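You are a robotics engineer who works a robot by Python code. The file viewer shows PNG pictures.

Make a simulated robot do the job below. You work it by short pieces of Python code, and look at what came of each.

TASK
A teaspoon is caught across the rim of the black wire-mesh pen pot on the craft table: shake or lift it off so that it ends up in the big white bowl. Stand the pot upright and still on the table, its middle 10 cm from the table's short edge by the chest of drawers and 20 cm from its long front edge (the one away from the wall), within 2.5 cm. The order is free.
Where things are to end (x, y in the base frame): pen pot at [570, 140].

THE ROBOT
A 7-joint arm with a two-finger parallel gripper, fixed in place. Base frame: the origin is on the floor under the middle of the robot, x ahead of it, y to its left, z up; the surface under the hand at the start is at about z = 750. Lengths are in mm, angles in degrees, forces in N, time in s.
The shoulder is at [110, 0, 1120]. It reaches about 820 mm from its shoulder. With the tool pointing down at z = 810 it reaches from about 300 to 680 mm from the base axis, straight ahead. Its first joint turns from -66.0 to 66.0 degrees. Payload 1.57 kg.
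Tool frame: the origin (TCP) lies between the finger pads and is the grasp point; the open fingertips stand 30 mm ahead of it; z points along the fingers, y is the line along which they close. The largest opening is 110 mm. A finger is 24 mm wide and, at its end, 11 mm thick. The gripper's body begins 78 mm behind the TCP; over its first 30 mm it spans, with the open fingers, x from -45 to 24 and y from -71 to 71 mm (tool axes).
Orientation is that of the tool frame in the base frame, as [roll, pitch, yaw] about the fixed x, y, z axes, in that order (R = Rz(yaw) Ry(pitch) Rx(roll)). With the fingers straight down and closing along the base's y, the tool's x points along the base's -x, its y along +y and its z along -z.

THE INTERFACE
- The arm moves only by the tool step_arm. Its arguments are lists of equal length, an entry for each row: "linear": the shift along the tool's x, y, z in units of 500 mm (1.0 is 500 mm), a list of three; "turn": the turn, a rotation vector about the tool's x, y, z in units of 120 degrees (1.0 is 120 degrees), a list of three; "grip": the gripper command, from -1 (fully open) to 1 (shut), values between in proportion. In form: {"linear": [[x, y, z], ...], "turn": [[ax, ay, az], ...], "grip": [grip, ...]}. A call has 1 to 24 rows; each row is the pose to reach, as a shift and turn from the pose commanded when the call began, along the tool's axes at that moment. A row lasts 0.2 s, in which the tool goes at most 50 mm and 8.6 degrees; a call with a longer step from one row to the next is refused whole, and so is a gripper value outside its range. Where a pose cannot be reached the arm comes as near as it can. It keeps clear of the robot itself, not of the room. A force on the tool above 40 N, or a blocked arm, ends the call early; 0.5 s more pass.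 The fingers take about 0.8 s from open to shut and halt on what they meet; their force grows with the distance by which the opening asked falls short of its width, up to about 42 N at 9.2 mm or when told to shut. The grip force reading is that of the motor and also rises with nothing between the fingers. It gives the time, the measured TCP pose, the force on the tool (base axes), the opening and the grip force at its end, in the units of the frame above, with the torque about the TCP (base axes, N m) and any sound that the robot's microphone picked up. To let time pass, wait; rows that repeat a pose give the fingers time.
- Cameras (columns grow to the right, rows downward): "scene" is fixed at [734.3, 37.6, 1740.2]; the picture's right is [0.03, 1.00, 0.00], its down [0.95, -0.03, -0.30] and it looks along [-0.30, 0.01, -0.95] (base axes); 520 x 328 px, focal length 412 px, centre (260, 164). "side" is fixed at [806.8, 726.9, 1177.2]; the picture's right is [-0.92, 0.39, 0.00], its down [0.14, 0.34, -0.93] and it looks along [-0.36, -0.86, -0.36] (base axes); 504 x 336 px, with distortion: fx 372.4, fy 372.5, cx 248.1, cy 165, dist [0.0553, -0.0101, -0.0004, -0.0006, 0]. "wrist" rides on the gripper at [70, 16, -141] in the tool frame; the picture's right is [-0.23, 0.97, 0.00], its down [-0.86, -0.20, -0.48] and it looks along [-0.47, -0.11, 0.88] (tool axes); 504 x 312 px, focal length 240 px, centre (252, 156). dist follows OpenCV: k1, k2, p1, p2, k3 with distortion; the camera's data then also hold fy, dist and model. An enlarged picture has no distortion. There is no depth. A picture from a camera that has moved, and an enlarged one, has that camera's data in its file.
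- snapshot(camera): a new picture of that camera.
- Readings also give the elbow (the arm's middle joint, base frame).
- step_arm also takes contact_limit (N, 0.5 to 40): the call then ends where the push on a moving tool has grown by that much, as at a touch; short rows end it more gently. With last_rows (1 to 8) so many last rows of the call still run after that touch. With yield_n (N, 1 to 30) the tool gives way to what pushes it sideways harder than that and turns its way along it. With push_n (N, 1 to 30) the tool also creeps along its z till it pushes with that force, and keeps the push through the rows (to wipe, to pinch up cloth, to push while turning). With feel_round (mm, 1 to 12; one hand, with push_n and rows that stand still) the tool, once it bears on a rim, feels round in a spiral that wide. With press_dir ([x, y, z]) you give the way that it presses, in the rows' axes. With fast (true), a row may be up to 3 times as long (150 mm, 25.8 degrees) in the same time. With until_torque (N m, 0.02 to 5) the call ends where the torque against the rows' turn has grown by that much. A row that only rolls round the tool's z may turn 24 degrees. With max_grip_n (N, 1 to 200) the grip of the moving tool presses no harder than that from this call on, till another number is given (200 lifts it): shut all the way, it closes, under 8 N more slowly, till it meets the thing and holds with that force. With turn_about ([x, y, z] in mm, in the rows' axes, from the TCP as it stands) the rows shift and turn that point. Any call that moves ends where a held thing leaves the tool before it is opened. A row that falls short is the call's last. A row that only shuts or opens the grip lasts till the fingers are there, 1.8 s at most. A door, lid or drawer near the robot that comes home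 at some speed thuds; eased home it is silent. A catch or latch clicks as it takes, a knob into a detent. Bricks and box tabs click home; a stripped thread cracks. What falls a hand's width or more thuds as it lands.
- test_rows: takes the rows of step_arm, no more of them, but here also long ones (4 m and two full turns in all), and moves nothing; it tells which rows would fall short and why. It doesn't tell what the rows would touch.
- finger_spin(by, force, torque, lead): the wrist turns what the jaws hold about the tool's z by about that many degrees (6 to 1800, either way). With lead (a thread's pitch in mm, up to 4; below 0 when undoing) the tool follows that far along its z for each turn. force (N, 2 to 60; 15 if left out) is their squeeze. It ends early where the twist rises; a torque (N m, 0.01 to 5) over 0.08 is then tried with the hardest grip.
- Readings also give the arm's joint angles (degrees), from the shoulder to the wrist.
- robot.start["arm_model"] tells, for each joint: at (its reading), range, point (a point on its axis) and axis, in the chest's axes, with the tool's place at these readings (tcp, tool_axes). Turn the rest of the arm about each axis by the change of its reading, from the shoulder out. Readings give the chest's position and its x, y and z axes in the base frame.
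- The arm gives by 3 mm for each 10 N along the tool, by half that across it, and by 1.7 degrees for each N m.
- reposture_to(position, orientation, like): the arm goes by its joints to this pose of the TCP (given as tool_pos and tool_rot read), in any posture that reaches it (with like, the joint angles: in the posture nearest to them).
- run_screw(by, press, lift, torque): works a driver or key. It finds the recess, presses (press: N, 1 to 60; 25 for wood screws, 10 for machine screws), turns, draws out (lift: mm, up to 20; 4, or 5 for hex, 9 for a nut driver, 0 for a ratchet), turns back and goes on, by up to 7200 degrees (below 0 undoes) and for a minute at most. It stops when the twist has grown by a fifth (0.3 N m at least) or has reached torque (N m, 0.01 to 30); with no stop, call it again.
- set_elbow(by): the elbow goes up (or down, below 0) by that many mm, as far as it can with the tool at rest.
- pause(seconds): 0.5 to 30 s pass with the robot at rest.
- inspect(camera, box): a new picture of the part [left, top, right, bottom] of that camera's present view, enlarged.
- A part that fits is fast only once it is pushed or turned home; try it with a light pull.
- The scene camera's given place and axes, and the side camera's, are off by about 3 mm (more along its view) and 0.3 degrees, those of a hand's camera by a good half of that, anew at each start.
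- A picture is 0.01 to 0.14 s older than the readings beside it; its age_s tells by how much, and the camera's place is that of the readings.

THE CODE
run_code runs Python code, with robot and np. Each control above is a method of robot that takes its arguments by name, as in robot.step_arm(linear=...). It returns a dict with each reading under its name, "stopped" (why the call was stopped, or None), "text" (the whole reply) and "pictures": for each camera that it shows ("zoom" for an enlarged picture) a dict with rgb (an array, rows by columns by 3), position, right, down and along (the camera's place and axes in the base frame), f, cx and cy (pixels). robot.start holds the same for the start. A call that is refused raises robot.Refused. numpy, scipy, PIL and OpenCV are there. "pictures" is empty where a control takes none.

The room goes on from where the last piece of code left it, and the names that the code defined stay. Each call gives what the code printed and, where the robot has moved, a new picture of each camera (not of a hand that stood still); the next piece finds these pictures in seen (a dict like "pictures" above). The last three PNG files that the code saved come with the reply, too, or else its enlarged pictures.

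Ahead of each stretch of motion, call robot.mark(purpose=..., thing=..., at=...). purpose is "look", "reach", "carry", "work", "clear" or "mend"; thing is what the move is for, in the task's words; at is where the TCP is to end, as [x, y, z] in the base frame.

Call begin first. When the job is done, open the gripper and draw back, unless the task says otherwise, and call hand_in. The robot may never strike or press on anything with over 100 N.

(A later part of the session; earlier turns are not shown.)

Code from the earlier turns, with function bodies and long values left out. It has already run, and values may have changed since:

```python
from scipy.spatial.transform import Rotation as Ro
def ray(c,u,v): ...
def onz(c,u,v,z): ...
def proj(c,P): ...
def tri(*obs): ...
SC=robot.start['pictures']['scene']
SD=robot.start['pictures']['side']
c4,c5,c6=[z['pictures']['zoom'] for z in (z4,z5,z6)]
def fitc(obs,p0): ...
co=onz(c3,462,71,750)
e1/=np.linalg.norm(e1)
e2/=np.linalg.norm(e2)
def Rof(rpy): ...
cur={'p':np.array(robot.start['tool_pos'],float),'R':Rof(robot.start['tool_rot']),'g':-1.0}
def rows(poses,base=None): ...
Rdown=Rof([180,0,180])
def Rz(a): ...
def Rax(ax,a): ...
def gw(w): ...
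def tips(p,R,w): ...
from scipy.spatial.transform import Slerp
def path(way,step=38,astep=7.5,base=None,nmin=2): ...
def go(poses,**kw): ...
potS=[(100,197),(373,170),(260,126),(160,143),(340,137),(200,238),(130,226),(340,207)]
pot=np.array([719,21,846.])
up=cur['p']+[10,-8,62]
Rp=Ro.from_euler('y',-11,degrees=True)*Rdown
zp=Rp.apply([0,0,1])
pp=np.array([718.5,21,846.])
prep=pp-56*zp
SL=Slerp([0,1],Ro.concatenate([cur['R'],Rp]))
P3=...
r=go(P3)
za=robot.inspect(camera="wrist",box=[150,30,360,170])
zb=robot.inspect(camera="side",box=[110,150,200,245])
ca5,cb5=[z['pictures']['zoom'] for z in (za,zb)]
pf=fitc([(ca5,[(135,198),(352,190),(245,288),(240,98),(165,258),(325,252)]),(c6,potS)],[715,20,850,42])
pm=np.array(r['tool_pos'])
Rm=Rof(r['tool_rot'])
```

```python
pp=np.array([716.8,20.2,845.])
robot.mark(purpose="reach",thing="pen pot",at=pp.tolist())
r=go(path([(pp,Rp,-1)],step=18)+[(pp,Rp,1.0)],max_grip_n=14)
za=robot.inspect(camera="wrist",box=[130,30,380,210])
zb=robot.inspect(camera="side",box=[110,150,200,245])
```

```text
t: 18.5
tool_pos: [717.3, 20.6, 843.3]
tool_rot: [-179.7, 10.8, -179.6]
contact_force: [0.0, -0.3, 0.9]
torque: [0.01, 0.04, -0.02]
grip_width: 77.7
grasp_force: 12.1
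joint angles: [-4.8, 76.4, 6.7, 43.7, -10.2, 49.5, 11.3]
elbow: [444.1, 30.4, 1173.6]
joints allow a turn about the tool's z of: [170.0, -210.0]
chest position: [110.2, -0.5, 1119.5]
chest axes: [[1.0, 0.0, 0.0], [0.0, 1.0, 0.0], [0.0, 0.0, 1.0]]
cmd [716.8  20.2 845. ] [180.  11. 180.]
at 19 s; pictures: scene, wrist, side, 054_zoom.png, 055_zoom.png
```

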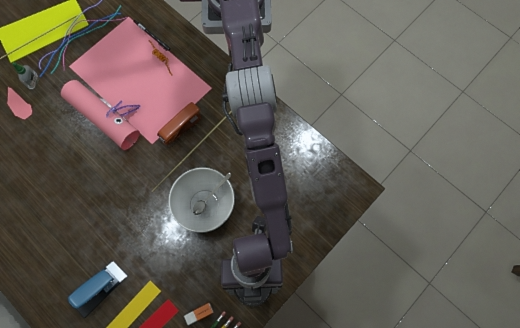

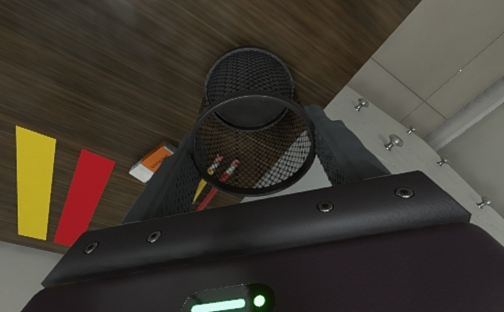

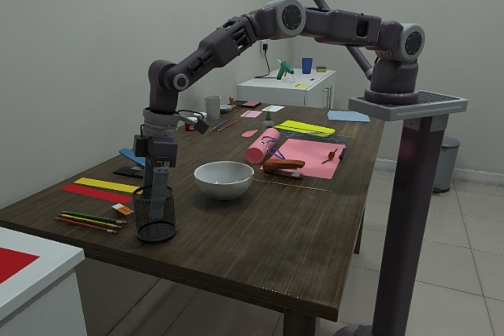

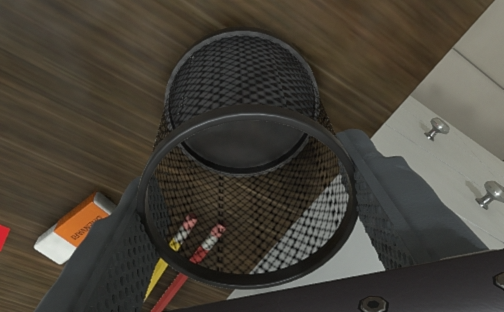

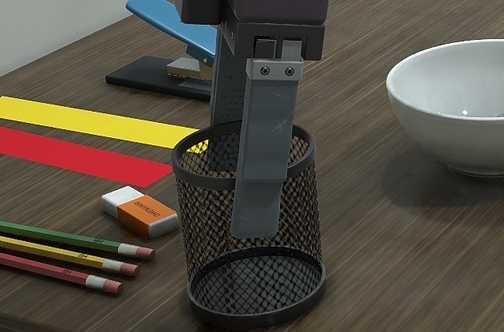

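```python
pt=np.array([569.5,139.7,843.5])
robot.mark(purpose="carry",thing="pen pot",at=pt.tolist())
P4=path([(pp+[-8,6,28],Rp,1),((pp+pt)/2+[0,0,42],Rp,1),(pt+[8,-6,30],Rp,1),(pt+[0,0,10],Rp,1)],step=24)
r=go(P4)
za=robot.inspect(camera="wrist",box=[130,30,380,210])
zb=robot.inspect(camera="side",box=[215,170,315,275])
```

```text
t: 21.1
tool_pos: [570.2, 140.0, 852.6]
tool_rot: [-179.7, 11.0, -179.6]
contact_force: [0.2, 1.1, -1.4]
torque: [0.03, -0.02, -0.03]
grip_width: 77.8
grasp_force: 12.3
joint angles: [-28.7, 56.6, -6.0, 95.3, 0.3, 18.4, 25.2]
elbow: [368.5, 139.9, 1283.2]
joints allow a turn about the tool's z of: [190.0, -260.0]
chest position: [110.2, -0.5, 1119.5]
chest axes: [[1.0, 0.0, 0.0], [0.0, 1.0, 0.0], [0.0, 0.0, 1.0]]
cmd [569.5 139.7 853.5] [180.  11. 180.]
at 21 s; pictures: scene, wrist, side, 058_zoom.png, 059_zoom.png
```

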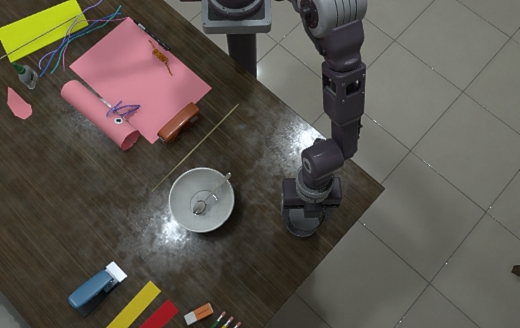

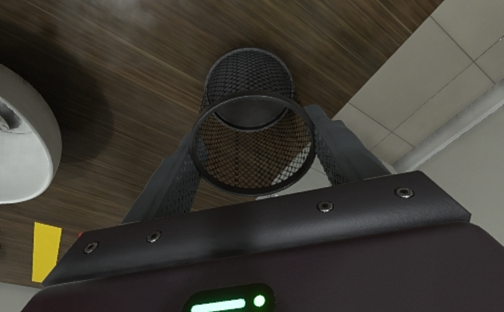

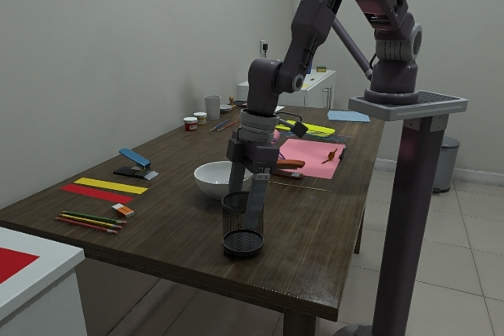

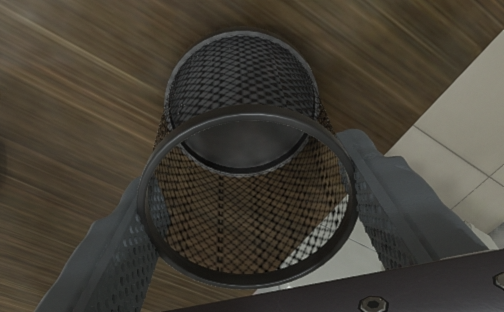

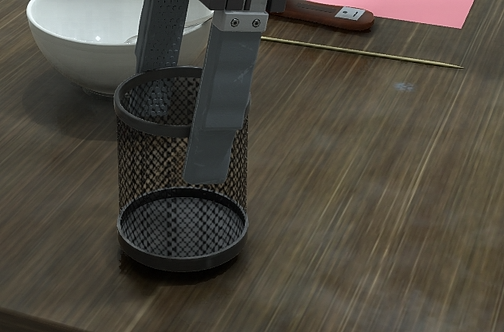

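```python
robot.mark(purpose="carry",thing="pen pot",at=pt.tolist())
r=go([(pt+[0,0,dz],Rp,1) for dz in (6.5,3.5,1.5,0,-1.2)],contact_limit=3.0)
```

```text
t: 22.6
tool_pos: [568.1, 139.0, 843.9]
tool_rot: [-179.8, 10.9, -179.6]
contact_force: [0.3, 0.1, -0.3]
torque: [0.05, 0.01, 0.01]
grip_width: 77.8
grasp_force: 12.7
joint angles: [-28.4, 57.9, -5.8, 94.9, 0.3, 17.6, 25.1]
elbow: [375.2, 140.5, 1275.8]
joints allow a turn about the tool's z of: [200.0, -260.0]
chest position: [110.2, -0.5, 1119.5]
chest axes: [[1.0, 0.0, 0.0], [0.0, 1.0, 0.0], [0.0, 0.0, 1.0]]
stopped in row 5: the force on the tool changed by as much as was asked; the commanded pose now lies on the row's line, as far along as the tool got
cmd [568.1 139.  843.9] [-179.8   10.9 -179.6]
at 23 s; pictures: scene, wrist, side
```

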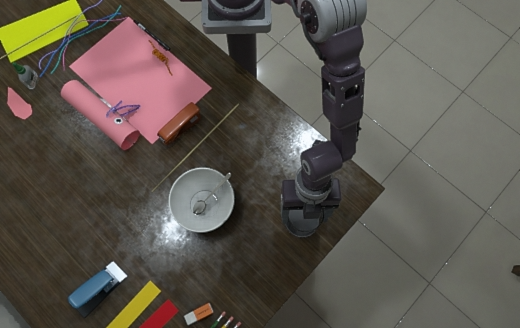

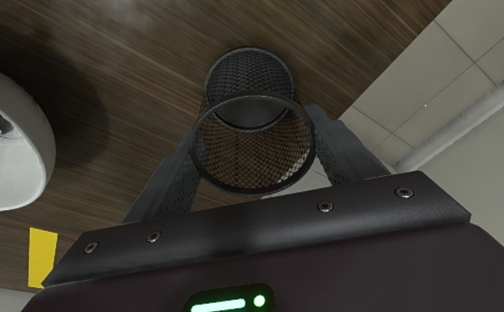

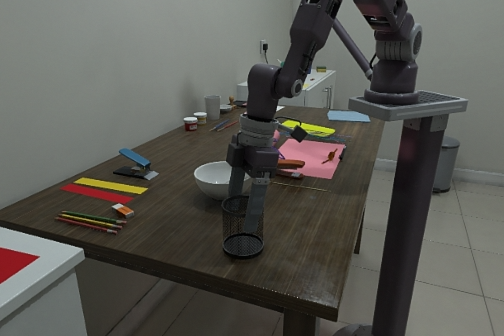

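```python
p0=cur['p'].copy();R0=cur['R']
end=p0+[-55,-8,150]
robot.mark(purpose="clear",thing="pen pot",at=end.tolist())
P5=[(p0,R0,-1)]+path([(p0-65*zp,R0,-1),(end,R0,-1)],step=28,base=dict(p=p0,R=R0,g=-1))
print(robot.test_rows(**rows(P5))['text'])
r=go(P5)
za=robot.inspect(camera="scene",box=[155,150,395,290])
zb=robot.inspect(camera="side",box=[175,150,300,270])
zc_=robot.inspect(camera="wrist",box=[170,70,340,200])
ca7,cb7,cc7=[z['pictures']['zoom'] for z in (za,zb,zc_)]
```

```text
every row is in reach
t: 25.0
tool_pos: [515.2, 131.0, 995.1]
tool_rot: [-179.8, 10.9, -179.6]
contact_force: [-0.4, 0.3, 1.3]
torque: [-0.01, 0.03, -0.01]
grip_width: 109.8
grasp_force: 0.0
joint angles: [-33.6, 32.4, -9.2, 107.1, 0.0, 31.1, 25.8]
elbow: [282.6, 107.8, 1390.7]
joints allow a turn about the tool's z of: [200.0, -260.0]
chest position: [110.2, -0.5, 1119.5]
chest axes: [[1.0, 0.0, 0.0], [0.0, 1.0, 0.0], [0.0, 0.0, 1.0]]
cmd [513.1 131.  993.9] [-179.8   10.9 -179.6]
at 25 s; pictures: scene, wrist, side, 065_zoom.png, 066_zoom.png, 067_zoom.png
```

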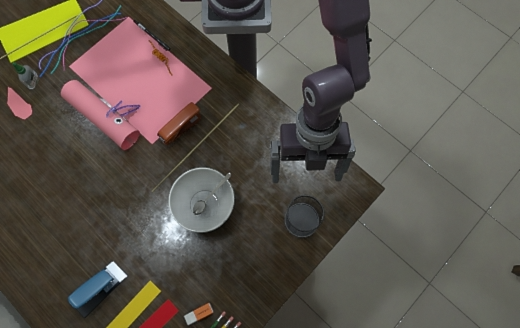

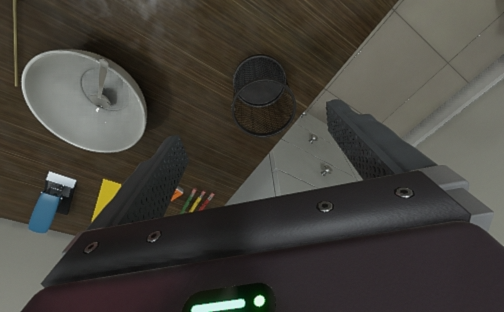

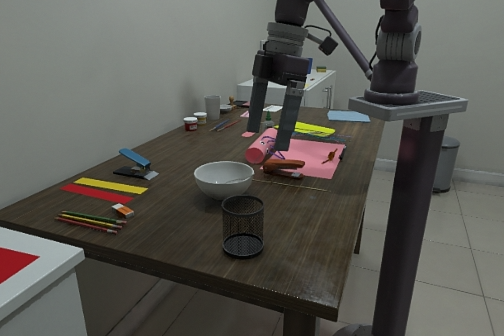

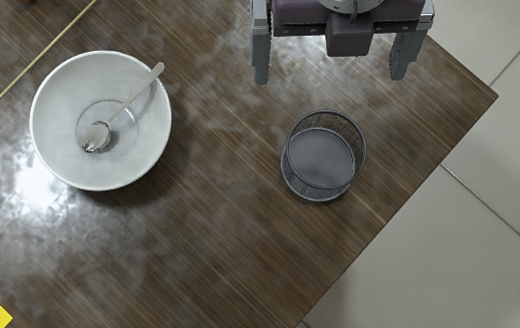

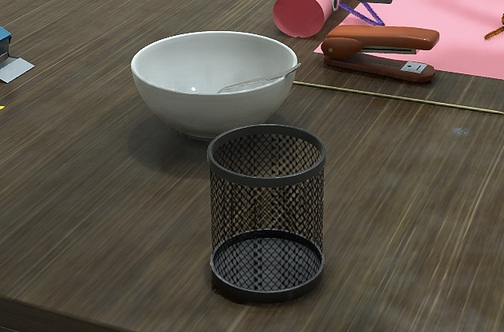

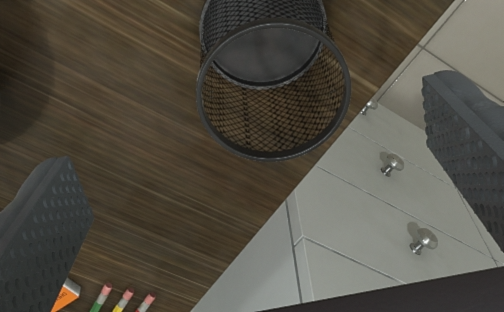

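```python
f=fitc([(cc7,[(196,92),(351,88),(272,160),(272,19)]),(cb7,[(207,152),(326,151),(267,124),(267,180)])],[570,140,850,40.5]);print(f)
q=onz(ca7,326.5,150,850);print('scene',q,'from short edge',(q-co)@e2,'from front edge',(q-co)@e1)
print('bowl now',onz(ca7,101,121,821),'before',onz(c5,245,164.5,821))
```

```text
(array([569.1, 140.1, 849.1,  41.1]), np.float64(0.6593943932615345))
scene [567.1 142.2 850. ] from short edge 93.78200768628088 from front edge 202.6074306752902
bowl now [524.1 -89.6 821. ] before [524.1 -90.2 821. ]
at 25 s; pictures: none, as the robot has not moved
```

Request:
hand_in()

```text
Handed in.
```

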